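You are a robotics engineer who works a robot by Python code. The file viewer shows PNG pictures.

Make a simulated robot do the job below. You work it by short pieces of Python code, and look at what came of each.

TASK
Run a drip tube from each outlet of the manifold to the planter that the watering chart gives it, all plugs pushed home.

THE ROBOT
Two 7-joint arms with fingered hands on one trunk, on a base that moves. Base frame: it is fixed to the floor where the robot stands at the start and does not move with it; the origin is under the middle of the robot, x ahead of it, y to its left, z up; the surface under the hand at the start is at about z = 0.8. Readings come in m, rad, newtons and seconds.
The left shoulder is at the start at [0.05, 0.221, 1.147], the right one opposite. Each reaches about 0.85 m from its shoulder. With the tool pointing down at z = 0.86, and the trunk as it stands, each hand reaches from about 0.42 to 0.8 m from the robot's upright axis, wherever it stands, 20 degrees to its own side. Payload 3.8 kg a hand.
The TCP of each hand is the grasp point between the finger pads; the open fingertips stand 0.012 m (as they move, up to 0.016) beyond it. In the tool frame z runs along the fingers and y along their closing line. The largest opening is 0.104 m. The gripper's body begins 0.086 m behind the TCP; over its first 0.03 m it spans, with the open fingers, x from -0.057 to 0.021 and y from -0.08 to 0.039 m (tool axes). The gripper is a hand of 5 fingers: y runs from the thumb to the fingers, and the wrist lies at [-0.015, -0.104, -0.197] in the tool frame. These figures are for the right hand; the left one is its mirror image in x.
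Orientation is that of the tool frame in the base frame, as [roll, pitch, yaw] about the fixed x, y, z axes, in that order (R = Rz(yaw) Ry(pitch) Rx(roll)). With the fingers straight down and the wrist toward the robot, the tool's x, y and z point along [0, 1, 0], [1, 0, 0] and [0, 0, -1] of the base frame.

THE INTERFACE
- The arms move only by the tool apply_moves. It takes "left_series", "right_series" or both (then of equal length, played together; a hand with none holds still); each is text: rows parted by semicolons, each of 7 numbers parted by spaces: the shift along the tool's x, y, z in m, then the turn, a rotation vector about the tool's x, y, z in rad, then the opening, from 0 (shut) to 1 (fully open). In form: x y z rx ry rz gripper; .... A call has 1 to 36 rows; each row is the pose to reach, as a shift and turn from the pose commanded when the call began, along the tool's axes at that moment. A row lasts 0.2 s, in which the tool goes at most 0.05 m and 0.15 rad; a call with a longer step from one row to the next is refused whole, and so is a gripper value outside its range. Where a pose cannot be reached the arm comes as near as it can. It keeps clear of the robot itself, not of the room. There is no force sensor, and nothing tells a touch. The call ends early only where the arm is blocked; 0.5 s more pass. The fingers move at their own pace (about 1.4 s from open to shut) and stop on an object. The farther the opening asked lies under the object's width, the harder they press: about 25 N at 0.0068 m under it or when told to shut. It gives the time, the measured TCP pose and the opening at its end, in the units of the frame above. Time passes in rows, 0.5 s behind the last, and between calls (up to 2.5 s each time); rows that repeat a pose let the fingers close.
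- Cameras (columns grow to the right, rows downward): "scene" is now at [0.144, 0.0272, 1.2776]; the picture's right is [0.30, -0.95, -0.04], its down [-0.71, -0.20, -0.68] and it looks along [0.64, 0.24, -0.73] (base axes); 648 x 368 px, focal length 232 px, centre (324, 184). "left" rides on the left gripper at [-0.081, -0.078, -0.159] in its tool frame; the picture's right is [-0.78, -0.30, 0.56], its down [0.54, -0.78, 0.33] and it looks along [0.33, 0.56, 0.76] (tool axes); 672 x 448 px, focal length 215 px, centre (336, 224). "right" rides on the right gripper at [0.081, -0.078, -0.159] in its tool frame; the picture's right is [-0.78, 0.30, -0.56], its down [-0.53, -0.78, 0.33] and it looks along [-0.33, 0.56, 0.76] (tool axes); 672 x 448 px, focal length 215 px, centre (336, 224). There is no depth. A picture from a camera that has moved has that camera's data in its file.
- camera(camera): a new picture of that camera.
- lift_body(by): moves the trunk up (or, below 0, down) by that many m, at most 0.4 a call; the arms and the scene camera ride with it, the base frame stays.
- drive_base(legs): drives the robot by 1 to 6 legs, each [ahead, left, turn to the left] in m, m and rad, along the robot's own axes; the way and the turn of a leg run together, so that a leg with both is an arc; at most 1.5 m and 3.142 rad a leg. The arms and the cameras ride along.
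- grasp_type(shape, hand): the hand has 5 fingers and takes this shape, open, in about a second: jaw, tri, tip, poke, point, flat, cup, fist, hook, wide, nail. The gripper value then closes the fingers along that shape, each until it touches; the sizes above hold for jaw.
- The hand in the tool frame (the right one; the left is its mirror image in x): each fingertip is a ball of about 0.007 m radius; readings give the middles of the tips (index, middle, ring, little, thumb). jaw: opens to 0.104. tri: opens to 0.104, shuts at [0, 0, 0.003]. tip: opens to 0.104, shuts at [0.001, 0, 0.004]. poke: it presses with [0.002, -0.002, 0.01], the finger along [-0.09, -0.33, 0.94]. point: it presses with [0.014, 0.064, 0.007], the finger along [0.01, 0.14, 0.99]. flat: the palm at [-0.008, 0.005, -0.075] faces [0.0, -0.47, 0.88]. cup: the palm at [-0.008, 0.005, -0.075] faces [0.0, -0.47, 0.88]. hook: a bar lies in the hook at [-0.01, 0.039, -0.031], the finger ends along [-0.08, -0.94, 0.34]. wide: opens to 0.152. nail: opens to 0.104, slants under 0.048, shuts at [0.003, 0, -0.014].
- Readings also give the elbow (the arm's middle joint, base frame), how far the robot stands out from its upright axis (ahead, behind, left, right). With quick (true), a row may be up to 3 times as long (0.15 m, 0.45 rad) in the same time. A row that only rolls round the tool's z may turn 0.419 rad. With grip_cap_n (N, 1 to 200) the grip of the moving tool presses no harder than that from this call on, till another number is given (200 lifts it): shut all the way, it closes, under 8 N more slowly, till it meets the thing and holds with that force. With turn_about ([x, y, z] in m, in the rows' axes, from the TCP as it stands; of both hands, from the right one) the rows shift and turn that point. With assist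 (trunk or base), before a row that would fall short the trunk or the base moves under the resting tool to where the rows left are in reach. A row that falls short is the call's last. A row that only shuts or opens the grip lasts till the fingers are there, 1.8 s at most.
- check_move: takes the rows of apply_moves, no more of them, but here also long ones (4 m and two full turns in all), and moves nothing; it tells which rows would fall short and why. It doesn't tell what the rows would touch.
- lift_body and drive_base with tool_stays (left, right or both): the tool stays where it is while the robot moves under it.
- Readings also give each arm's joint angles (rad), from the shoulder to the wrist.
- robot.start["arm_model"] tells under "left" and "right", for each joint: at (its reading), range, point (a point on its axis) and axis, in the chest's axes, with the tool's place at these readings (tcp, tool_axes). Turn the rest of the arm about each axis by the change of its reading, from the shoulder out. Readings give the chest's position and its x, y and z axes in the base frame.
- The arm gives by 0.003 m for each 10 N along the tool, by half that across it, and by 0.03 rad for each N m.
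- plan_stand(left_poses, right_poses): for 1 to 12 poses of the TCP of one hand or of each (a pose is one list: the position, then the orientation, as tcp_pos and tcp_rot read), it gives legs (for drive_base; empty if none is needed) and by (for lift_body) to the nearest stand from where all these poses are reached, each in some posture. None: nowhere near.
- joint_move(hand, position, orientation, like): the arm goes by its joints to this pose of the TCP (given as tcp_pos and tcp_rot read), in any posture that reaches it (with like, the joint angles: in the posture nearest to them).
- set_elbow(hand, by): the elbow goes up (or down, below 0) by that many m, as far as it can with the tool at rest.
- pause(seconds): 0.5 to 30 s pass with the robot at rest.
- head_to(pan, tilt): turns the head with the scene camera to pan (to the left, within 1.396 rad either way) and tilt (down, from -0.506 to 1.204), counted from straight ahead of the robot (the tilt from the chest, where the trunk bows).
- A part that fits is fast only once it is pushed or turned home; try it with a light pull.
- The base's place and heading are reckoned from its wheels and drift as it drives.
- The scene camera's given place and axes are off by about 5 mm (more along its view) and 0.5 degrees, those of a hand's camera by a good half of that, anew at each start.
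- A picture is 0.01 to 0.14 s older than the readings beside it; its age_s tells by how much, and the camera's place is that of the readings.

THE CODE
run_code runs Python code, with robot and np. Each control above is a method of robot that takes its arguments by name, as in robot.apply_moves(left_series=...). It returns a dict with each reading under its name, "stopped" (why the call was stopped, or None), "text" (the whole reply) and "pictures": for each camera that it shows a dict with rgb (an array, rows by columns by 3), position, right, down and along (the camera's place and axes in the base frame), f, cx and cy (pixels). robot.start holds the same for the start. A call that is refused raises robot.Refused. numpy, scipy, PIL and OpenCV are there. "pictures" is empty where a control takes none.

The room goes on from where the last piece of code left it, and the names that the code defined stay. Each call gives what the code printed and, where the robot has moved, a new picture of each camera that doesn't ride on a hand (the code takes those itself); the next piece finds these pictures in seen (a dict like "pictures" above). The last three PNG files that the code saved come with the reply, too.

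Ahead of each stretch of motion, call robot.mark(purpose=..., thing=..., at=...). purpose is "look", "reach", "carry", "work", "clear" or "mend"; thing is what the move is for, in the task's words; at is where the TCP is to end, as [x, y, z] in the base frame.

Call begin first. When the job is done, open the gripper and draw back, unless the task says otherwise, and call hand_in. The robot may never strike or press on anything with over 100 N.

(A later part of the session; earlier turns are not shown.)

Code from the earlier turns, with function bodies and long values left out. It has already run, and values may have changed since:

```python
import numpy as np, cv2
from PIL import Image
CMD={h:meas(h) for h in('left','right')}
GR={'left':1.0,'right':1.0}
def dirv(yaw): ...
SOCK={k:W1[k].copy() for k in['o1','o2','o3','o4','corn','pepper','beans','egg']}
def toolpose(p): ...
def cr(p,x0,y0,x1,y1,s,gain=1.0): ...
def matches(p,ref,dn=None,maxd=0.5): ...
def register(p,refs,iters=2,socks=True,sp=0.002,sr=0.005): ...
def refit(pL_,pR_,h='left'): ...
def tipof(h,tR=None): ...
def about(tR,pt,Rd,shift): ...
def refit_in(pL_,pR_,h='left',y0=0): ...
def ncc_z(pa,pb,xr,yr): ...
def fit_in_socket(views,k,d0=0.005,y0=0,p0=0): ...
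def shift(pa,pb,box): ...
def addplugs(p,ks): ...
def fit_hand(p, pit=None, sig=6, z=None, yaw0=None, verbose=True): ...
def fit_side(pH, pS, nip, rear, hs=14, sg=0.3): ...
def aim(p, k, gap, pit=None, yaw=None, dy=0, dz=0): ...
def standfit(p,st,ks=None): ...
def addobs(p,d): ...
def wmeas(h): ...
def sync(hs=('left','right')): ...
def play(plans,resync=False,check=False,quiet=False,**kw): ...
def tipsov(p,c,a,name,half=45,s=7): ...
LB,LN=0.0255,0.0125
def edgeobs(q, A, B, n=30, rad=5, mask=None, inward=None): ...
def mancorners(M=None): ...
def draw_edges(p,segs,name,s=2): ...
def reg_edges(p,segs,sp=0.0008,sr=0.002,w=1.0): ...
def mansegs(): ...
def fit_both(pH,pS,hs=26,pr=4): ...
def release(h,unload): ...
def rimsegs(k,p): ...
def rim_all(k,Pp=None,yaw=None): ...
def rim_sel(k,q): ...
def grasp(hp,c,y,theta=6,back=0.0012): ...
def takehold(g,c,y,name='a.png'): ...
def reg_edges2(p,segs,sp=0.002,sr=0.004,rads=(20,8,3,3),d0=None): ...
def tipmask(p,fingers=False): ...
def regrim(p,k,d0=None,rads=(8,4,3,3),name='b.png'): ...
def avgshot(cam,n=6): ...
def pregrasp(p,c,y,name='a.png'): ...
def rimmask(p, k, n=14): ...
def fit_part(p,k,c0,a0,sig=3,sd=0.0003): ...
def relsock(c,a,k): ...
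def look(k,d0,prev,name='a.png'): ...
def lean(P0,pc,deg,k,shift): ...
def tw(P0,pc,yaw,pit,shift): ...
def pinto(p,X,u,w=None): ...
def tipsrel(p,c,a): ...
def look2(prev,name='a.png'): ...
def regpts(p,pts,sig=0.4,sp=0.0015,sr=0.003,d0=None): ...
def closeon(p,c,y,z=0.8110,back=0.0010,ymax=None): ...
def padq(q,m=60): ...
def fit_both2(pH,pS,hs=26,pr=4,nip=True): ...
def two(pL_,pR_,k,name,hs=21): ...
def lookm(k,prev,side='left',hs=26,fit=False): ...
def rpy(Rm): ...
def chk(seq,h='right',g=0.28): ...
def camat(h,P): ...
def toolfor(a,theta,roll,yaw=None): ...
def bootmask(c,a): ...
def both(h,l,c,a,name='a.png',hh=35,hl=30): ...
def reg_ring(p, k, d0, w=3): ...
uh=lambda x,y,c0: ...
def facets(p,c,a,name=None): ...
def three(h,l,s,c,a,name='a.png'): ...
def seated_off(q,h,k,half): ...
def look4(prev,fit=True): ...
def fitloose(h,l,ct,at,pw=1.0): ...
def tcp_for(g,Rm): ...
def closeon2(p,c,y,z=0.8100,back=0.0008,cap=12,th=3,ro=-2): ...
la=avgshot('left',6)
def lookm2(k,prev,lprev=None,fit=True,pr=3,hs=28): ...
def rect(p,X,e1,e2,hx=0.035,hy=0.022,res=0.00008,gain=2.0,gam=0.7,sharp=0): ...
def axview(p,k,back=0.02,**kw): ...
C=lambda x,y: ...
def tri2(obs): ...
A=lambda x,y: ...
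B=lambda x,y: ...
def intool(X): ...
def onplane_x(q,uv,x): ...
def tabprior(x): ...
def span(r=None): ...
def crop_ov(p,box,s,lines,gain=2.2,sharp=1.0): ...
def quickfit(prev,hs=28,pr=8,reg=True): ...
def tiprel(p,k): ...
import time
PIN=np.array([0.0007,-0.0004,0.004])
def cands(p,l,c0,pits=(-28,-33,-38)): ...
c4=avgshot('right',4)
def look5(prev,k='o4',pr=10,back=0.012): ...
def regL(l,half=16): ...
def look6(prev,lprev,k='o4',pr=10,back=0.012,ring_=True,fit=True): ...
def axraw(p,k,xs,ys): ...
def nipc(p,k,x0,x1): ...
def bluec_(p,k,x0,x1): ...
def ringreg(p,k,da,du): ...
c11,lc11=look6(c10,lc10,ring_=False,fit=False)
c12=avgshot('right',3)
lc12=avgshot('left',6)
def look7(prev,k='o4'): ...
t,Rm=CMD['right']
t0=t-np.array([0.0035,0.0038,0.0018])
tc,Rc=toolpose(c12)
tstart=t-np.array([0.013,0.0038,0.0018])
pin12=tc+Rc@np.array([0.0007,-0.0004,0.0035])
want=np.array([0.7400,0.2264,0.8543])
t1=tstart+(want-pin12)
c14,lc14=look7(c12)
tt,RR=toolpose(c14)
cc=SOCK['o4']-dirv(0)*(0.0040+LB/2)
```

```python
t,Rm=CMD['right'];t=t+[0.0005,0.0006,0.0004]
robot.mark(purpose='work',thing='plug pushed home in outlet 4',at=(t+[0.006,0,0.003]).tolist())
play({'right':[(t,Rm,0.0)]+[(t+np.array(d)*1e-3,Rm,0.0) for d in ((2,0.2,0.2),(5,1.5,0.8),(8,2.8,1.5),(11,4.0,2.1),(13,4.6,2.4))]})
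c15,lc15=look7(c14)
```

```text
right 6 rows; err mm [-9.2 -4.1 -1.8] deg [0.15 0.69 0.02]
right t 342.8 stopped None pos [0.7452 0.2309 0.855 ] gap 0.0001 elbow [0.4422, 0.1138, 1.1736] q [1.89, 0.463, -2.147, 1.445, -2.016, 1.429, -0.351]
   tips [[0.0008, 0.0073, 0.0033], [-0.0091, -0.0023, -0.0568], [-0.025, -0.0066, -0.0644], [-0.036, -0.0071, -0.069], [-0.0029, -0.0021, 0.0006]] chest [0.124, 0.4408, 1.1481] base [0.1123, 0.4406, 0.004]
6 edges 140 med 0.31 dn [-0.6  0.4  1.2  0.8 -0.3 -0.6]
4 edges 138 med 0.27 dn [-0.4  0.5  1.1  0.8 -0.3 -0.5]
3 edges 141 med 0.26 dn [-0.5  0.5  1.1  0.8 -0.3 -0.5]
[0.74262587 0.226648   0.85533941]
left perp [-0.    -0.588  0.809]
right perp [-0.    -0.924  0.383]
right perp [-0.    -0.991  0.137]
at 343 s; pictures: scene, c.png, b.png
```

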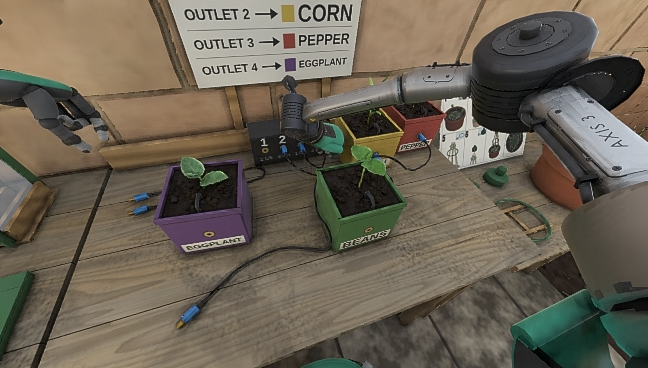

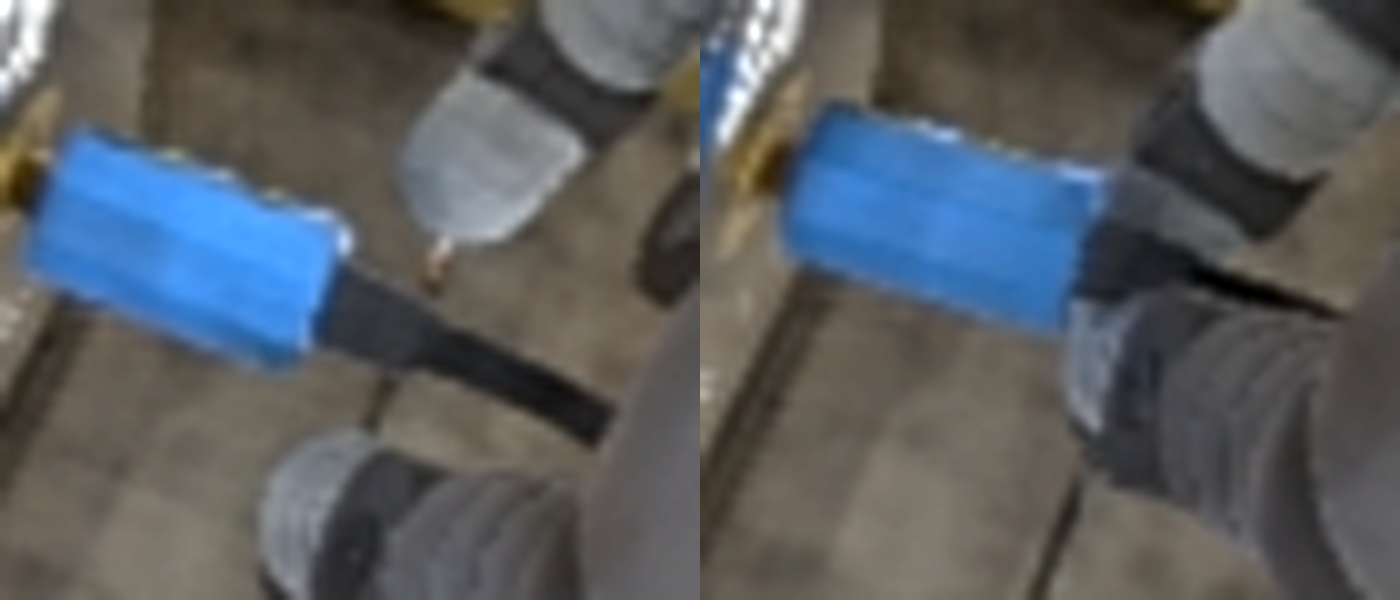

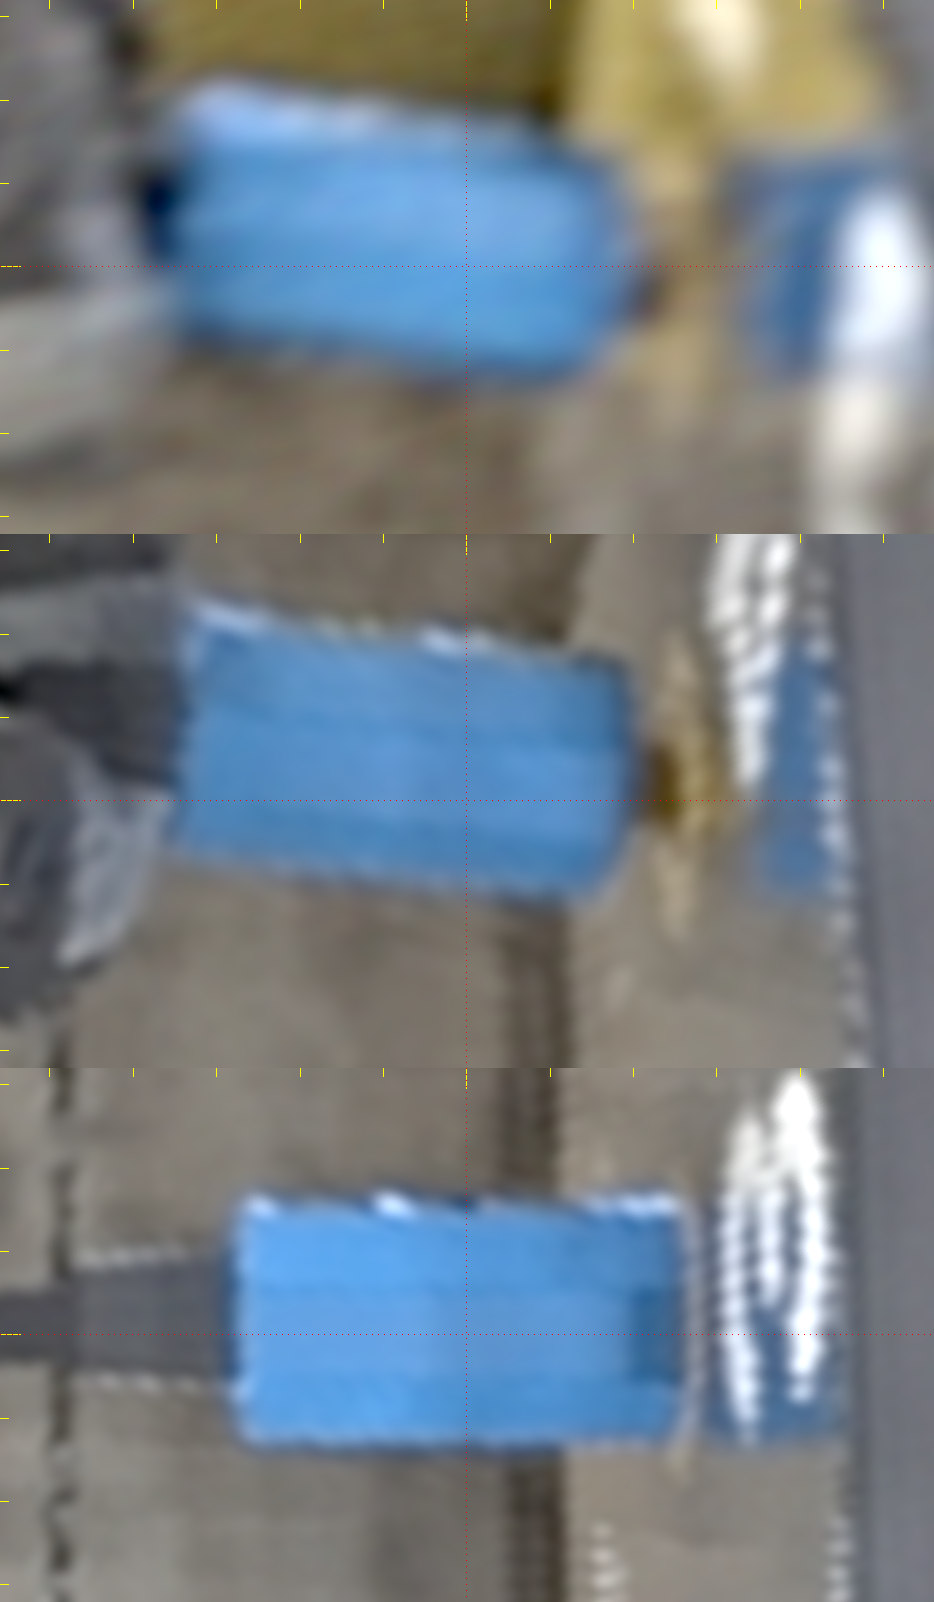

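```python
t,Rm=CMD['right']
play({'right':[(t+np.array(d)*1e-3,Rm,0.0) for d in ((-0.5,0.9,-1.3),(-0.8,1.6,-2.6),(-0.8,2.0,-3.4))]})
c16,lc16=look7(c15)
```

```text
right 3 rows; err mm [-8.9 -5.2  1.2] deg [ 0.15  0.52 -0.15]
right t 343.6 stopped None pos [0.7447 0.2318 0.8546] gap 0.0001 elbow [0.4388, 0.1162, 1.173] q [1.883, 0.457, -2.147, 1.438, -2.018, 1.428, -0.346]
   tips [[0.0008, 0.0073, 0.0033], [-0.0097, -0.0021, -0.058], [-0.0247, -0.0043, -0.0657], [-0.037, -0.005, -0.0695], [-0.0038, -0.0011, 0.0018]] chest [0.1235, 0.4409, 1.1482] base [0.1126, 0.4406, 0.006]
6 edges 138 med 0.29 dn [ 0.2 -0.3  0.8  1.6 -0.1 -0.5]
4 edges 137 med 0.25 dn [ 0.2  0.   0.6  3.1 -0.  -0.1]
3 edges 139 med 0.25 dn [ 0.2  0.1  0.6  3.3 -0.  -0.1]
[0.74300159 0.22762359 0.85382387]
left perp [-0.    -0.588  0.809]
right perp [-0.    -0.921  0.391]
right perp [-0.    -0.99   0.144]
at 344 s; pictures: scene, c.png, b.png
```

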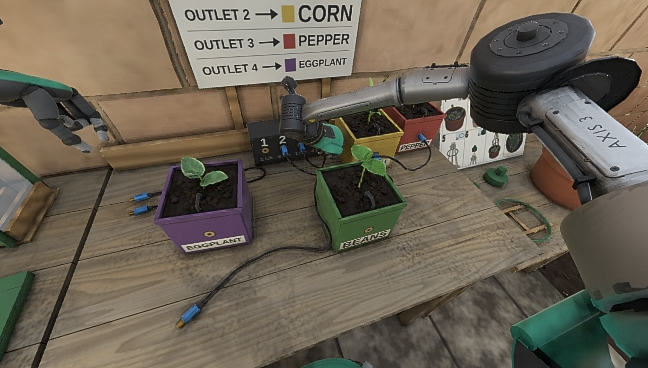

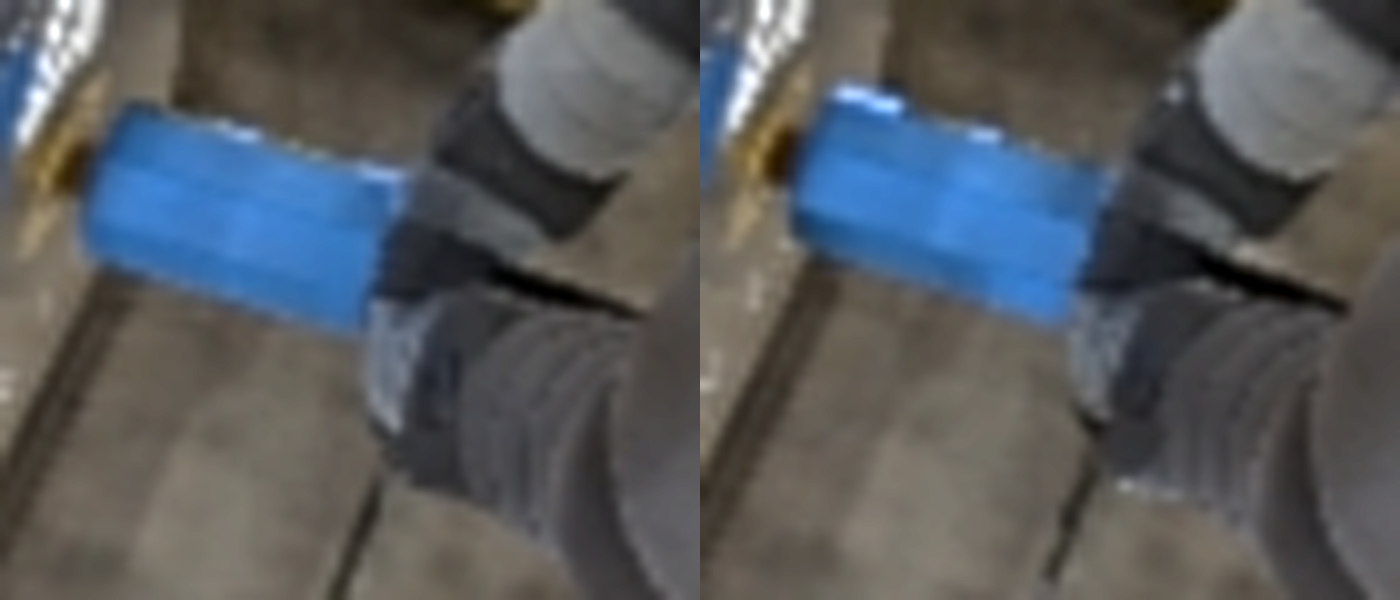

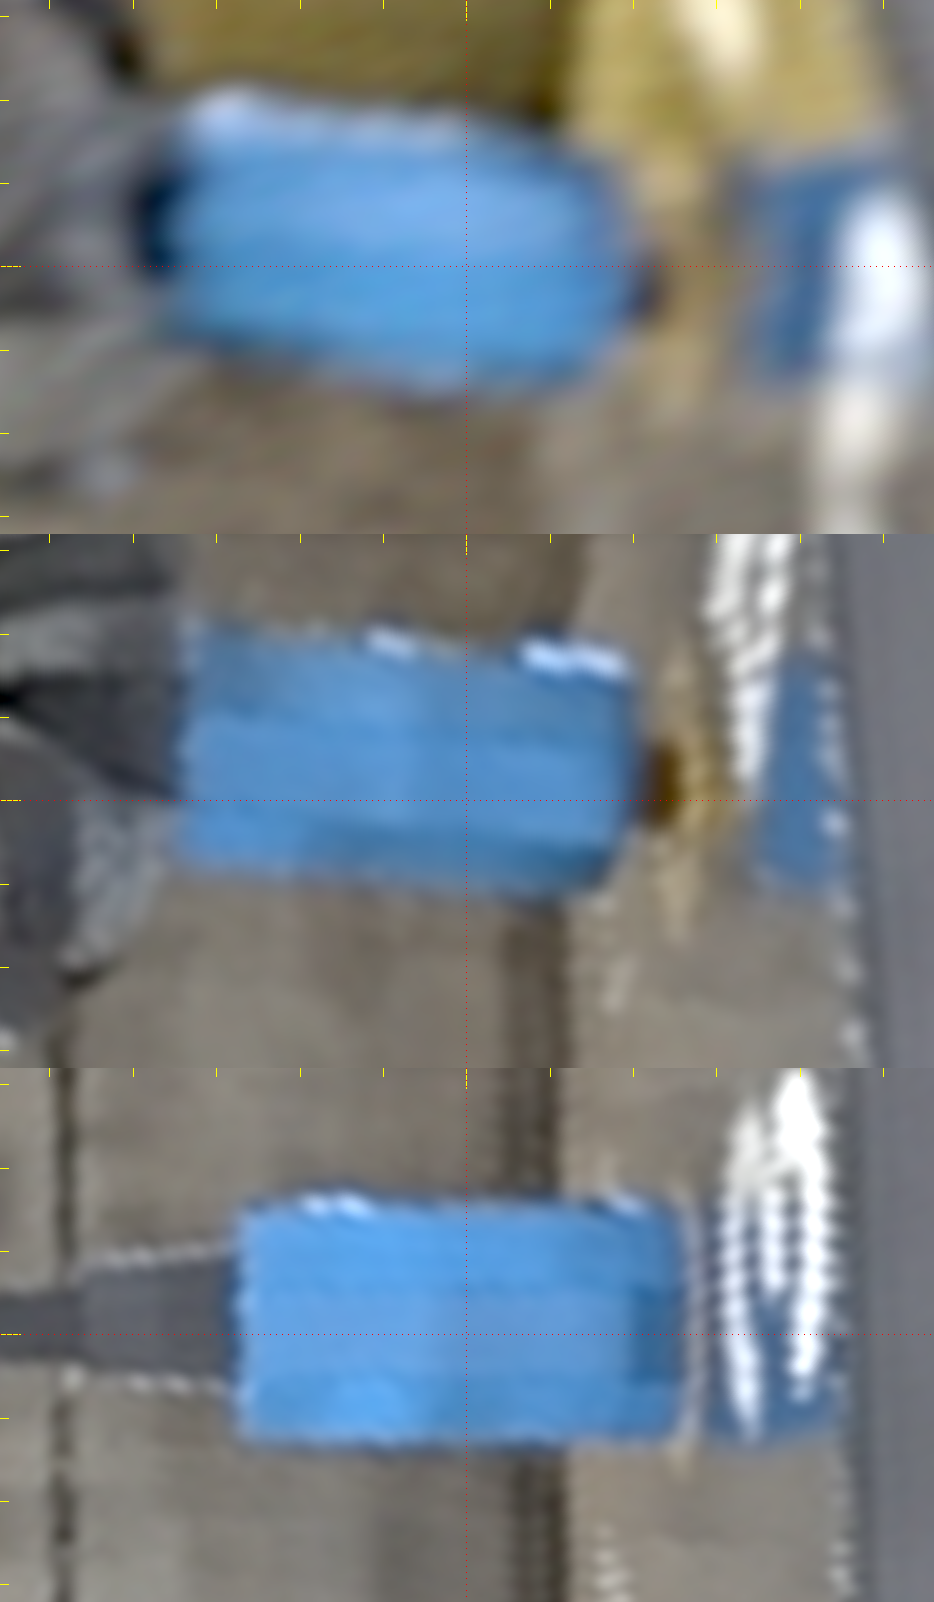

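```python
t,Rm=CMD['right']
play({'right':[(t+np.array(d)*1e-3,Rm,0.0) for d in ((-0.3,0.6,-1.2),(-0.6,1.1,-2.3),(-0.8,1.5,-3.2))]})
c17,lc17=look7(c16)
```

```text
right 3 rows; err mm [-7.8 -3.2  2. ] deg [ 0.15  0.35 -0.33]
right t 344.5 stopped None pos [0.745  0.2353 0.8522] gap 0.0001 elbow [0.4397, 0.1192, 1.1729] q [1.876, 0.45, -2.145, 1.433, -2.018, 1.428, -0.339]
   tips [[0.0008, 0.0073, 0.0033], [-0.0097, -0.0021, -0.058], [-0.0247, -0.0043, -0.0657], [-0.037, -0.005, -0.0695], [-0.004, 0.0002, -0.0002]] chest [0.1241, 0.4409, 1.1481] base [0.1127, 0.4406, 0.006]
6 edges 143 med 0.30 dn [-0.  -0.4  0.8  1.2 -0.3 -0.5]
4 edges 140 med 0.26 dn [ 0.1 -0.2  0.7  1.8 -0.2 -0.3]
3 edges 139 med 0.24 dn [ 0.1 -0.2  0.8  1.7 -0.2 -0.3]
[0.74366706 0.23006896 0.85077151]
left perp [-0.    -0.588  0.809]
right perp [-0.    -0.915  0.403]
right perp [-0.    -0.988  0.156]
at 345 s; pictures: scene, c.png, b.png
```

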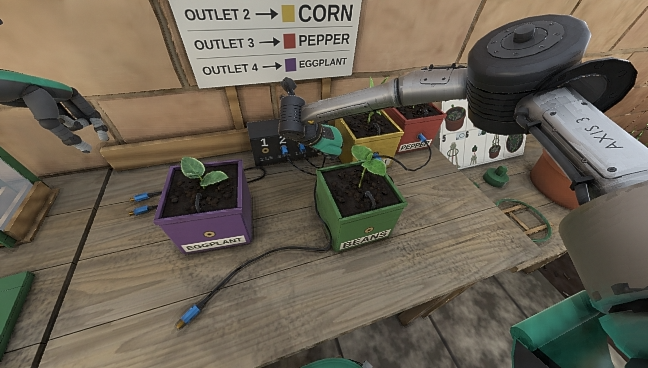

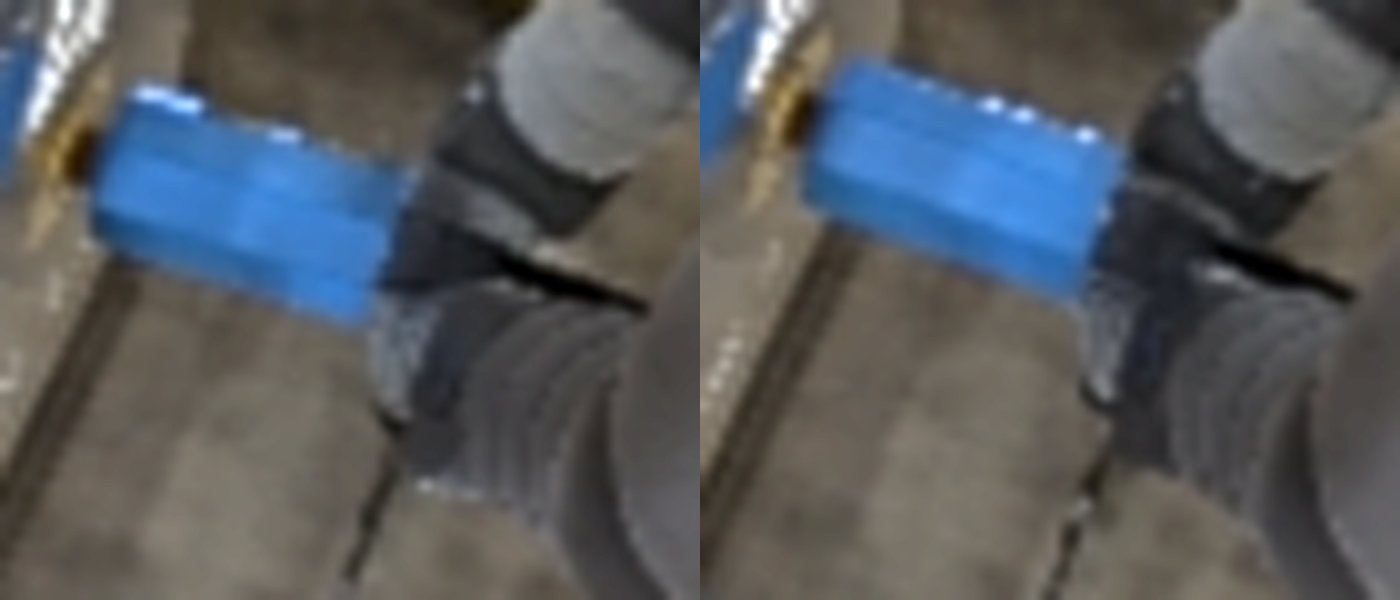

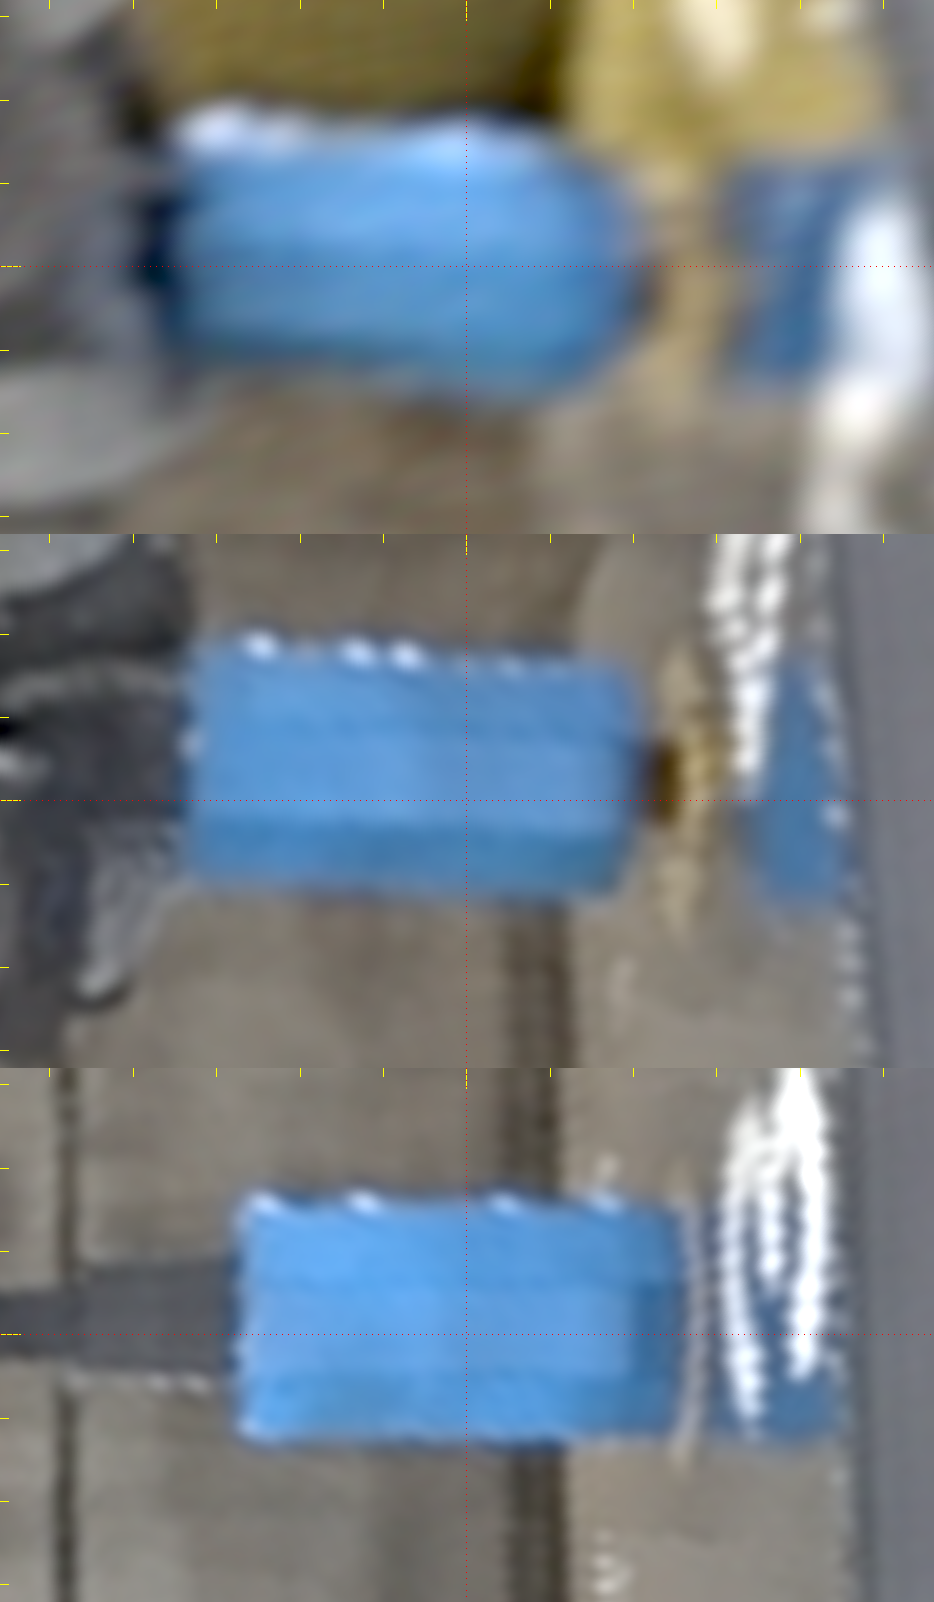

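```python
t,Rm=CMD['right'];st=t-np.array([0.0119,0.0087,-0.0038]);t1=st+[0,0.0012,0.0022]
play({'right':[(t+[-0.005,-0.003,0],Rm,0.05),(t+[-0.010,-0.006,0.001],Rm,0.14),(t1+[0,0,-0.002],Rm,0.16),(t1,Rm,0.16),(t1,Rm,0.075)]})
time.sleep(3)
c18,lc18=look7(c17);tt,RR=toolpose(c18);tp=np.array(c18['st']['right_fingertips']);print('tips',[(tt+RR@tp[i]).round(4) for i in (0,4)])
cc=SOCK['o4']-dirv(0)*(0.0035+LB/2);both(c18,lc18,cc,dirv(0),hh=42)
```

```text
right 5 rows; err mm [-0.3 -1.3  3. ] deg [ 0.42 -0.1   0.31]
right t 346.8 stopped None pos [0.7406 0.2297 0.8592] gap 0.0089 elbow [0.4368, 0.1059, 1.1776] q [1.906, 0.492, -2.147, 1.497, -2.033, 1.433, -0.33]
   tips [[0.0003, 0.0089, 0.0032], [-0.0085, -0.0022, -0.0539], [-0.0255, -0.0071, -0.0624], [-0.0361, -0.0082, -0.068], [0.0004, -0.0081, 0.0017]] chest [0.1261, 0.441, 1.1487] base [0.1126, 0.4406, 0.006]
6 edges 139 med 0.23 dn [-1.3 -0.8  0.4  0.9 -0.2  0.1]
4 edges 141 med 0.25 dn [-1.3 -0.8  0.3  0.9 -0.2  0.1]
3 edges 142 med 0.25 dn [-1.3 -0.8  0.4  1.  -0.2  0.1]
[0.73918777 0.22555515 0.85935424]
left perp [-0.    -0.587  0.809]
right perp [-0.    -0.93   0.368]
right perp [-0.    -0.992  0.125]
tips [array([0.7412, 0.2168, 0.8563]), array([0.7399, 0.2337, 0.8583])]
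in tool [ 0.0188 -0.0001  0.0134] [0.906 0.041 0.422]
at 347 s; pictures: scene, c.png, b.png, a.png
```

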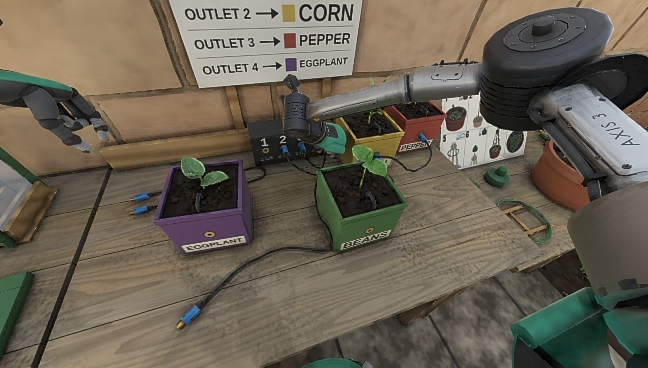

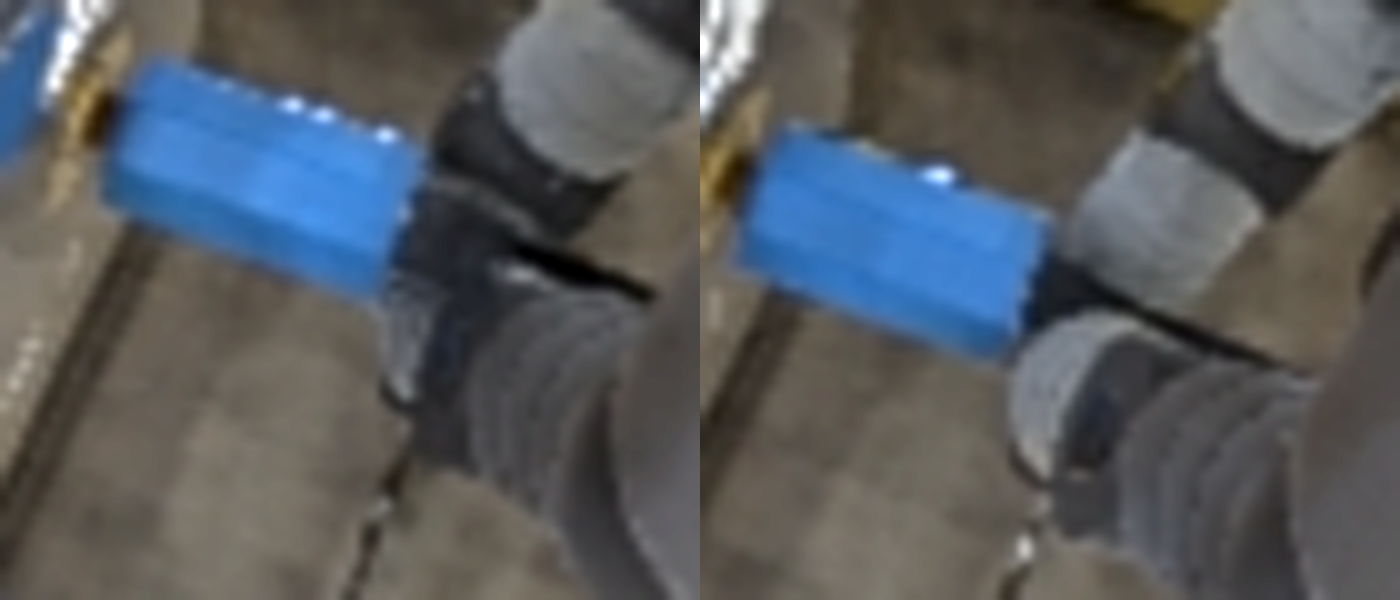

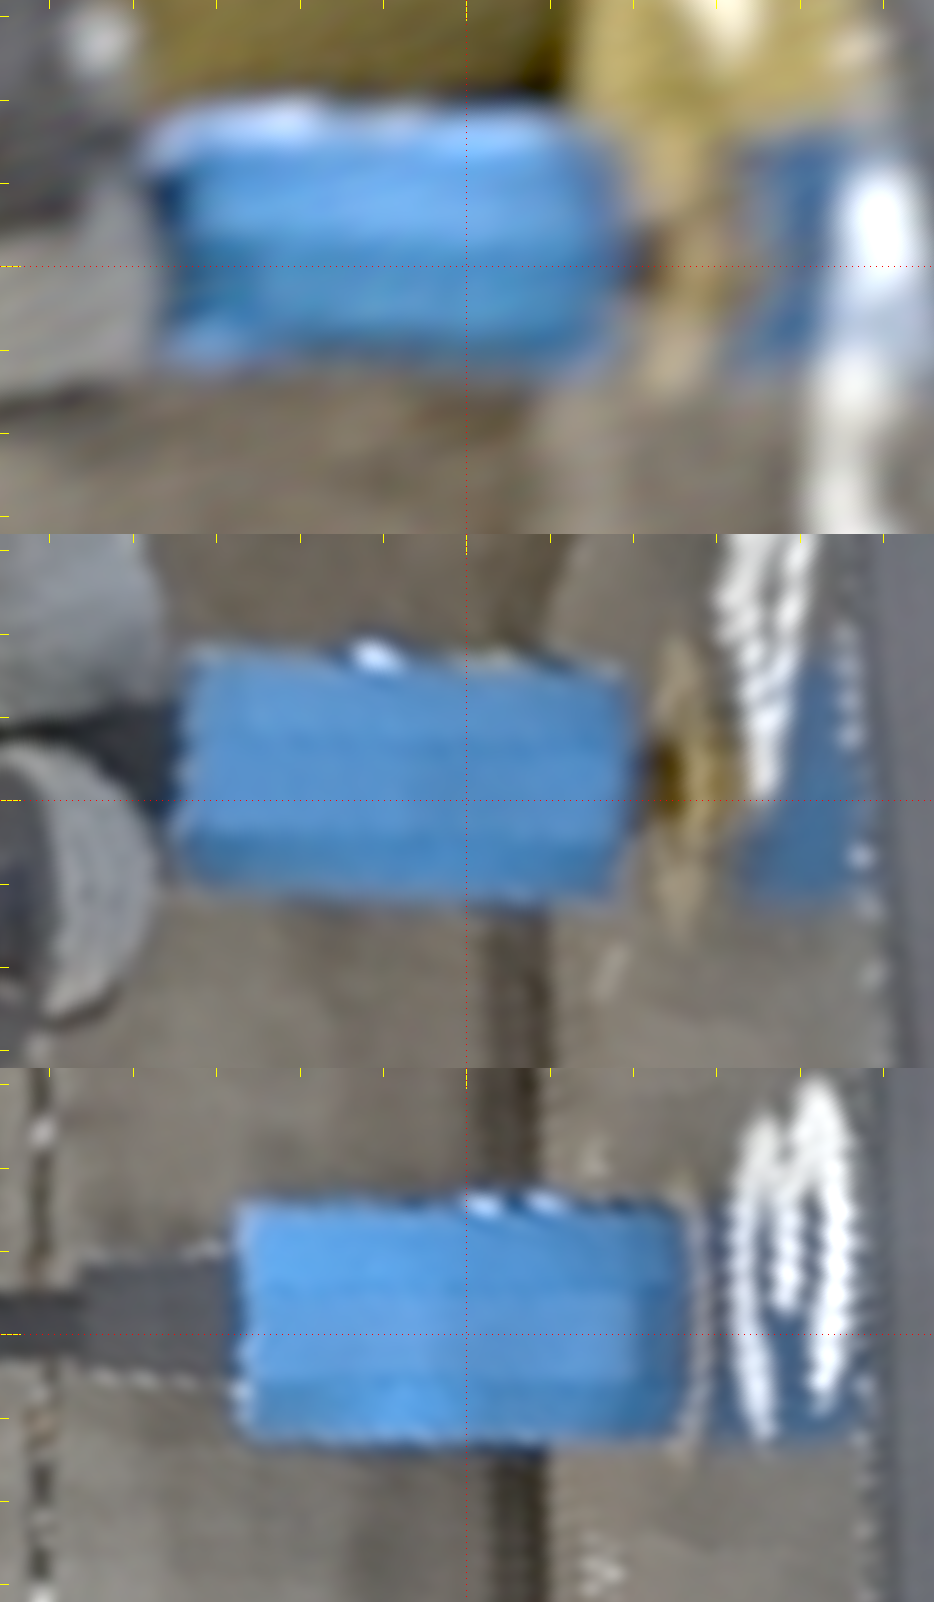

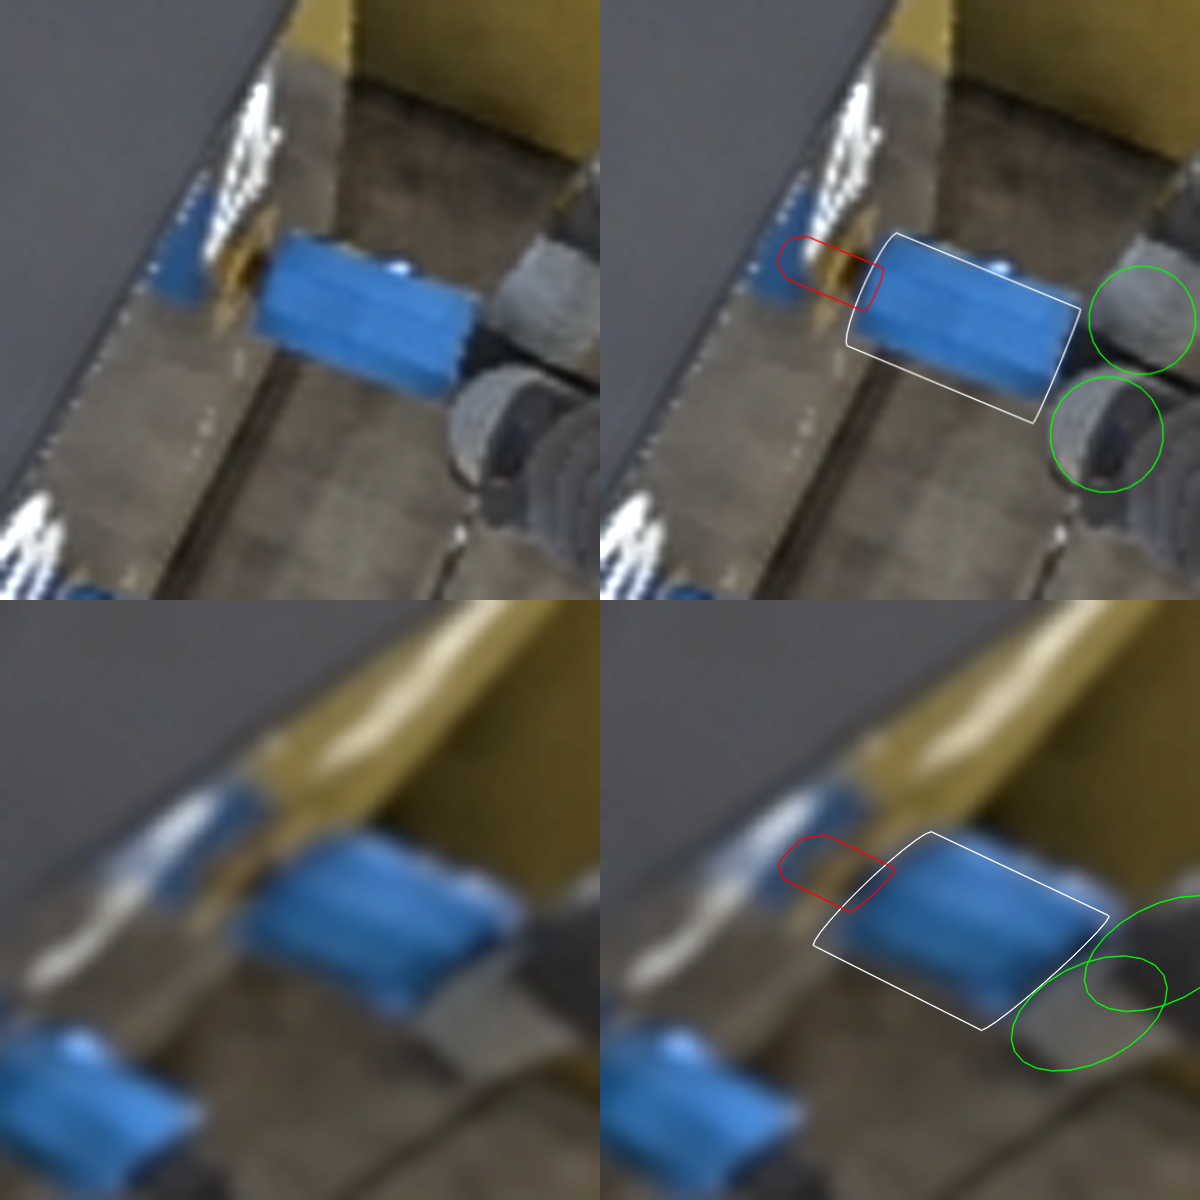

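```python
t,Rm=CMD['right'];g=GR['right']
robot.mark(purpose='work',thing='plug pushed home in outlet 4',at=(t+[0.005,0,0]).tolist())
play({'right':[(t+np.array(d)*1e-3,Rm,g) for d in ((1.5,0.4,-0.7),(4,1.3,-0.6),(6.5,2.2,0),(9,3,0.6))]})
c19,lc19=look7(c18)
```

```text
right 4 rows; err mm [-4.  -1.9  3.8] deg [0.37 0.12 0.12]
right t 348.1 stopped None pos [0.7459 0.2321 0.8606] gap 0.0054 elbow [0.4387, 0.1129, 1.1761] q [1.895, 0.471, -2.142, 1.457, -2.023, 1.431, -0.347]
   tips [[0.0013, 0.0126, 0.0034], [-0.0085, -0.0026, -0.0519], [-0.0244, -0.0057, -0.059], [-0.0367, -0.0071, -0.0649], [-0.001, -0.0093, 0.0028]] chest [0.1241, 0.4411, 1.1481] base [0.1125, 0.4406, 0.004]
6 edges 118 med 0.24 dn [ 0.3 -0.2  1.8 -1.4  0.6  2.4]
4 edges 141 med 0.18 dn [ 1.   0.3  1.5  0.8  0.  -0.4]
3 edges 141 med 0.18 dn [ 1.   0.3  1.5  0.9  0.  -0.6]
[0.74354049 0.22716344 0.85929658]
left perp [-0.    -0.588  0.809]
right perp [-0.    -0.927  0.375]
right perp [-0.    -0.991  0.133]
at 348 s; pictures: scene, c.png, b.png
```

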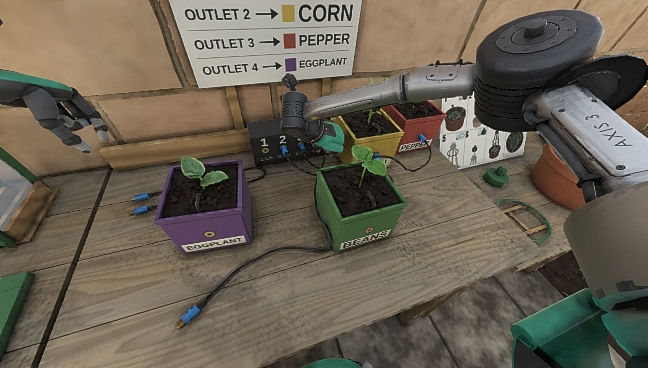

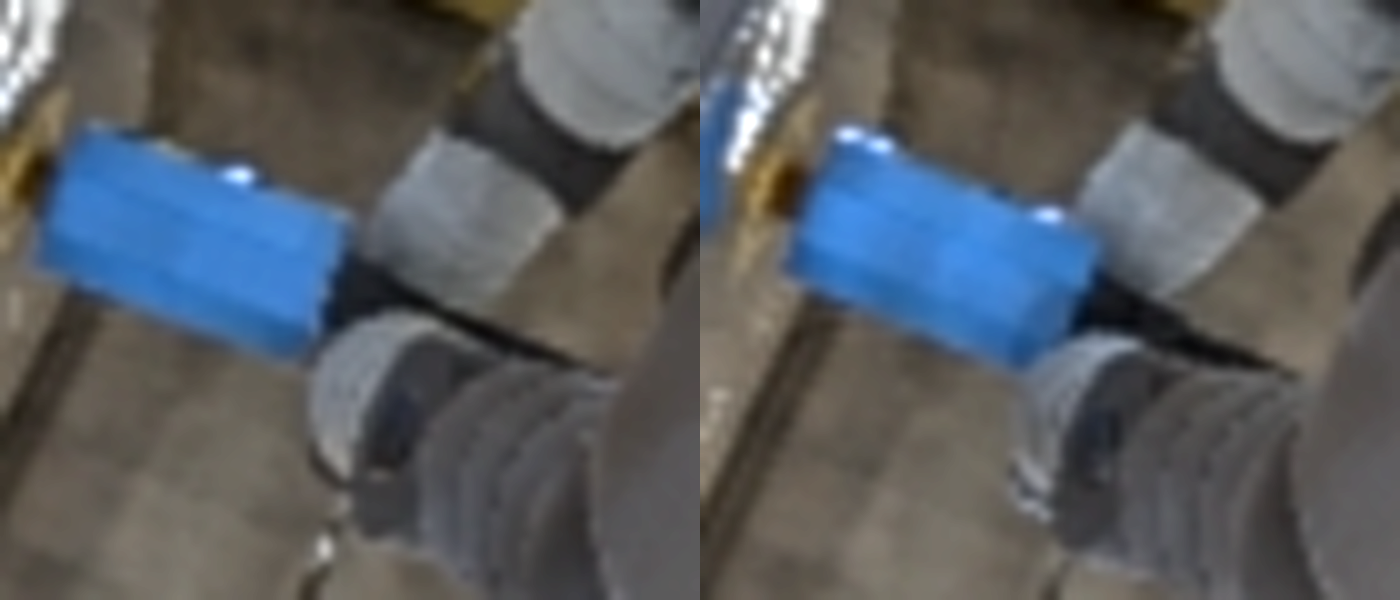

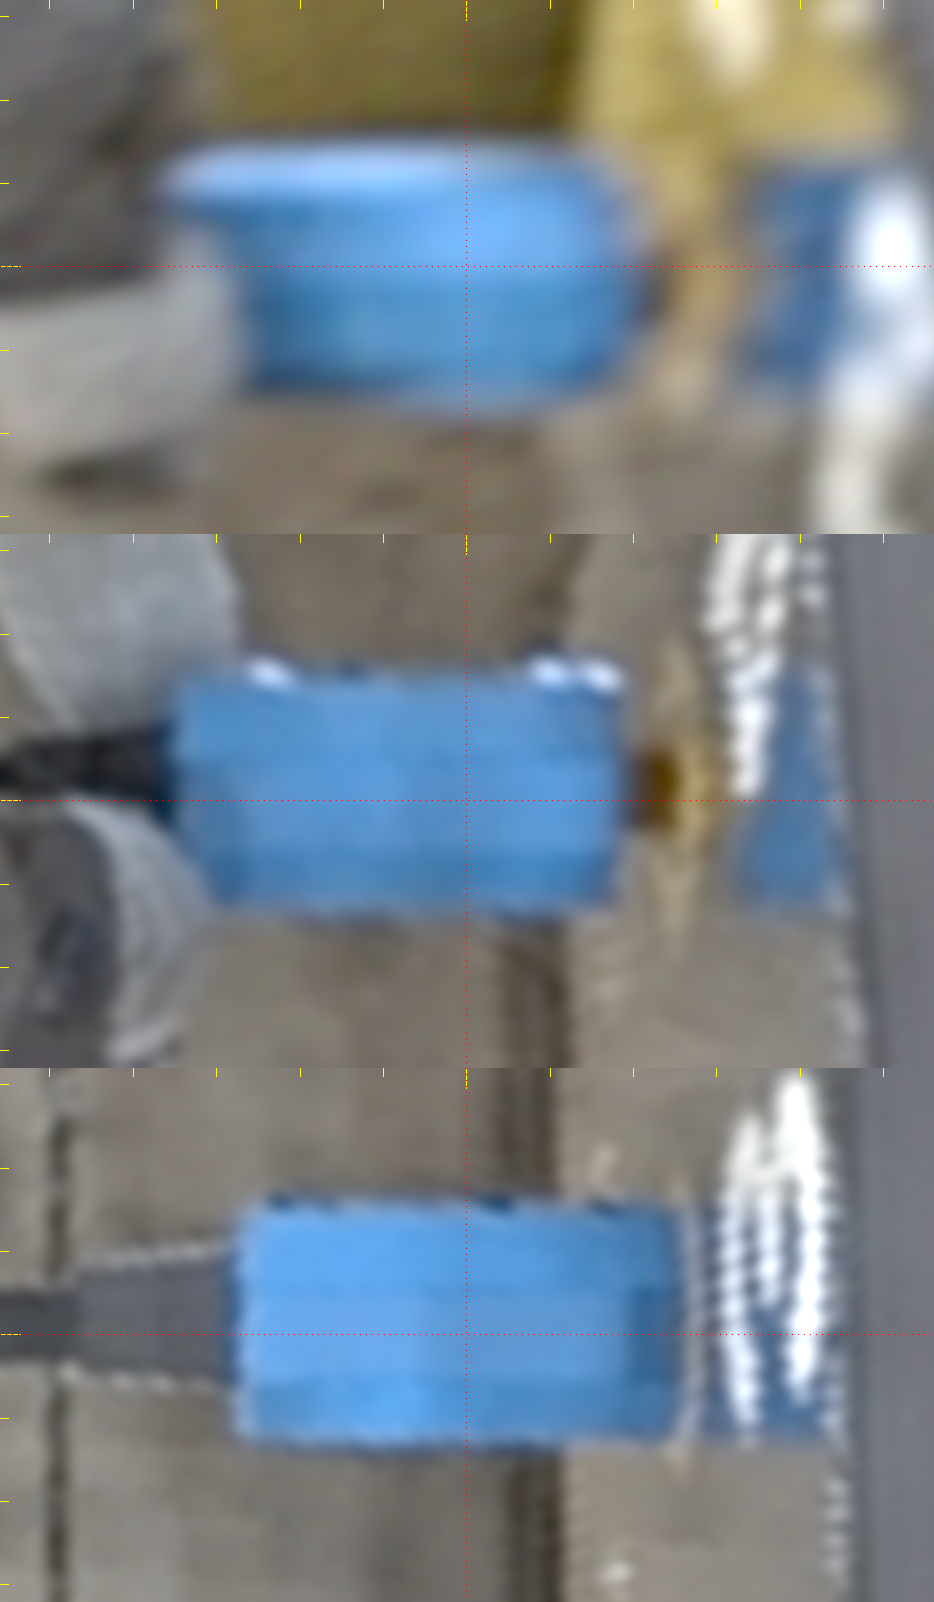

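```python
t,Rm=CMD['right']
play({'right':[(t+np.array(d)*1e-3,Rm,0.025) for d in ((0.5,0.1,0),(2.5,0.6,0),(4.5,1.1,0.1),(6,1.5,0.2))]})
c20,lc20=look7(c19)
```

```text
right 4 rows; err mm [-6.4 -3.   3.6] deg [ 0.26  0.35 -0.11]
right t 349.4 stopped None pos [0.7495 0.2325 0.8606] gap 0.0048 elbow [0.443, 0.1152, 1.1759] q [1.89, 0.457, -2.136, 1.429, -2.014, 1.431, -0.361]
   tips [[0.0016, 0.0101, 0.0038], [-0.0075, -0.0028, -0.0564], [-0.0245, -0.0046, -0.0639], [-0.0362, -0.0062, -0.0698], [-0.0006, -0.0071, 0.0017]] chest [0.124, 0.4412, 1.148] base [0.1125, 0.4406, 0.004]
6 edges 141 med 0.24 dn [-0.5  1.2  0.   1.  -0.7 -0.8]
4 edges 138 med 0.24 dn [-0.5  1.3  0.   1.2 -0.5 -0.4]
3 edges 141 med 0.24 dn [-0.4  1.3 -0.   1.3 -0.6 -0.5]
[0.74717607 0.22827462 0.86056126]
left perp [-0.    -0.59   0.808]
right perp [-0.    -0.925  0.379]
right perp [-0.   -0.99  0.14]
at 349 s; pictures: scene, c.png, b.png
```

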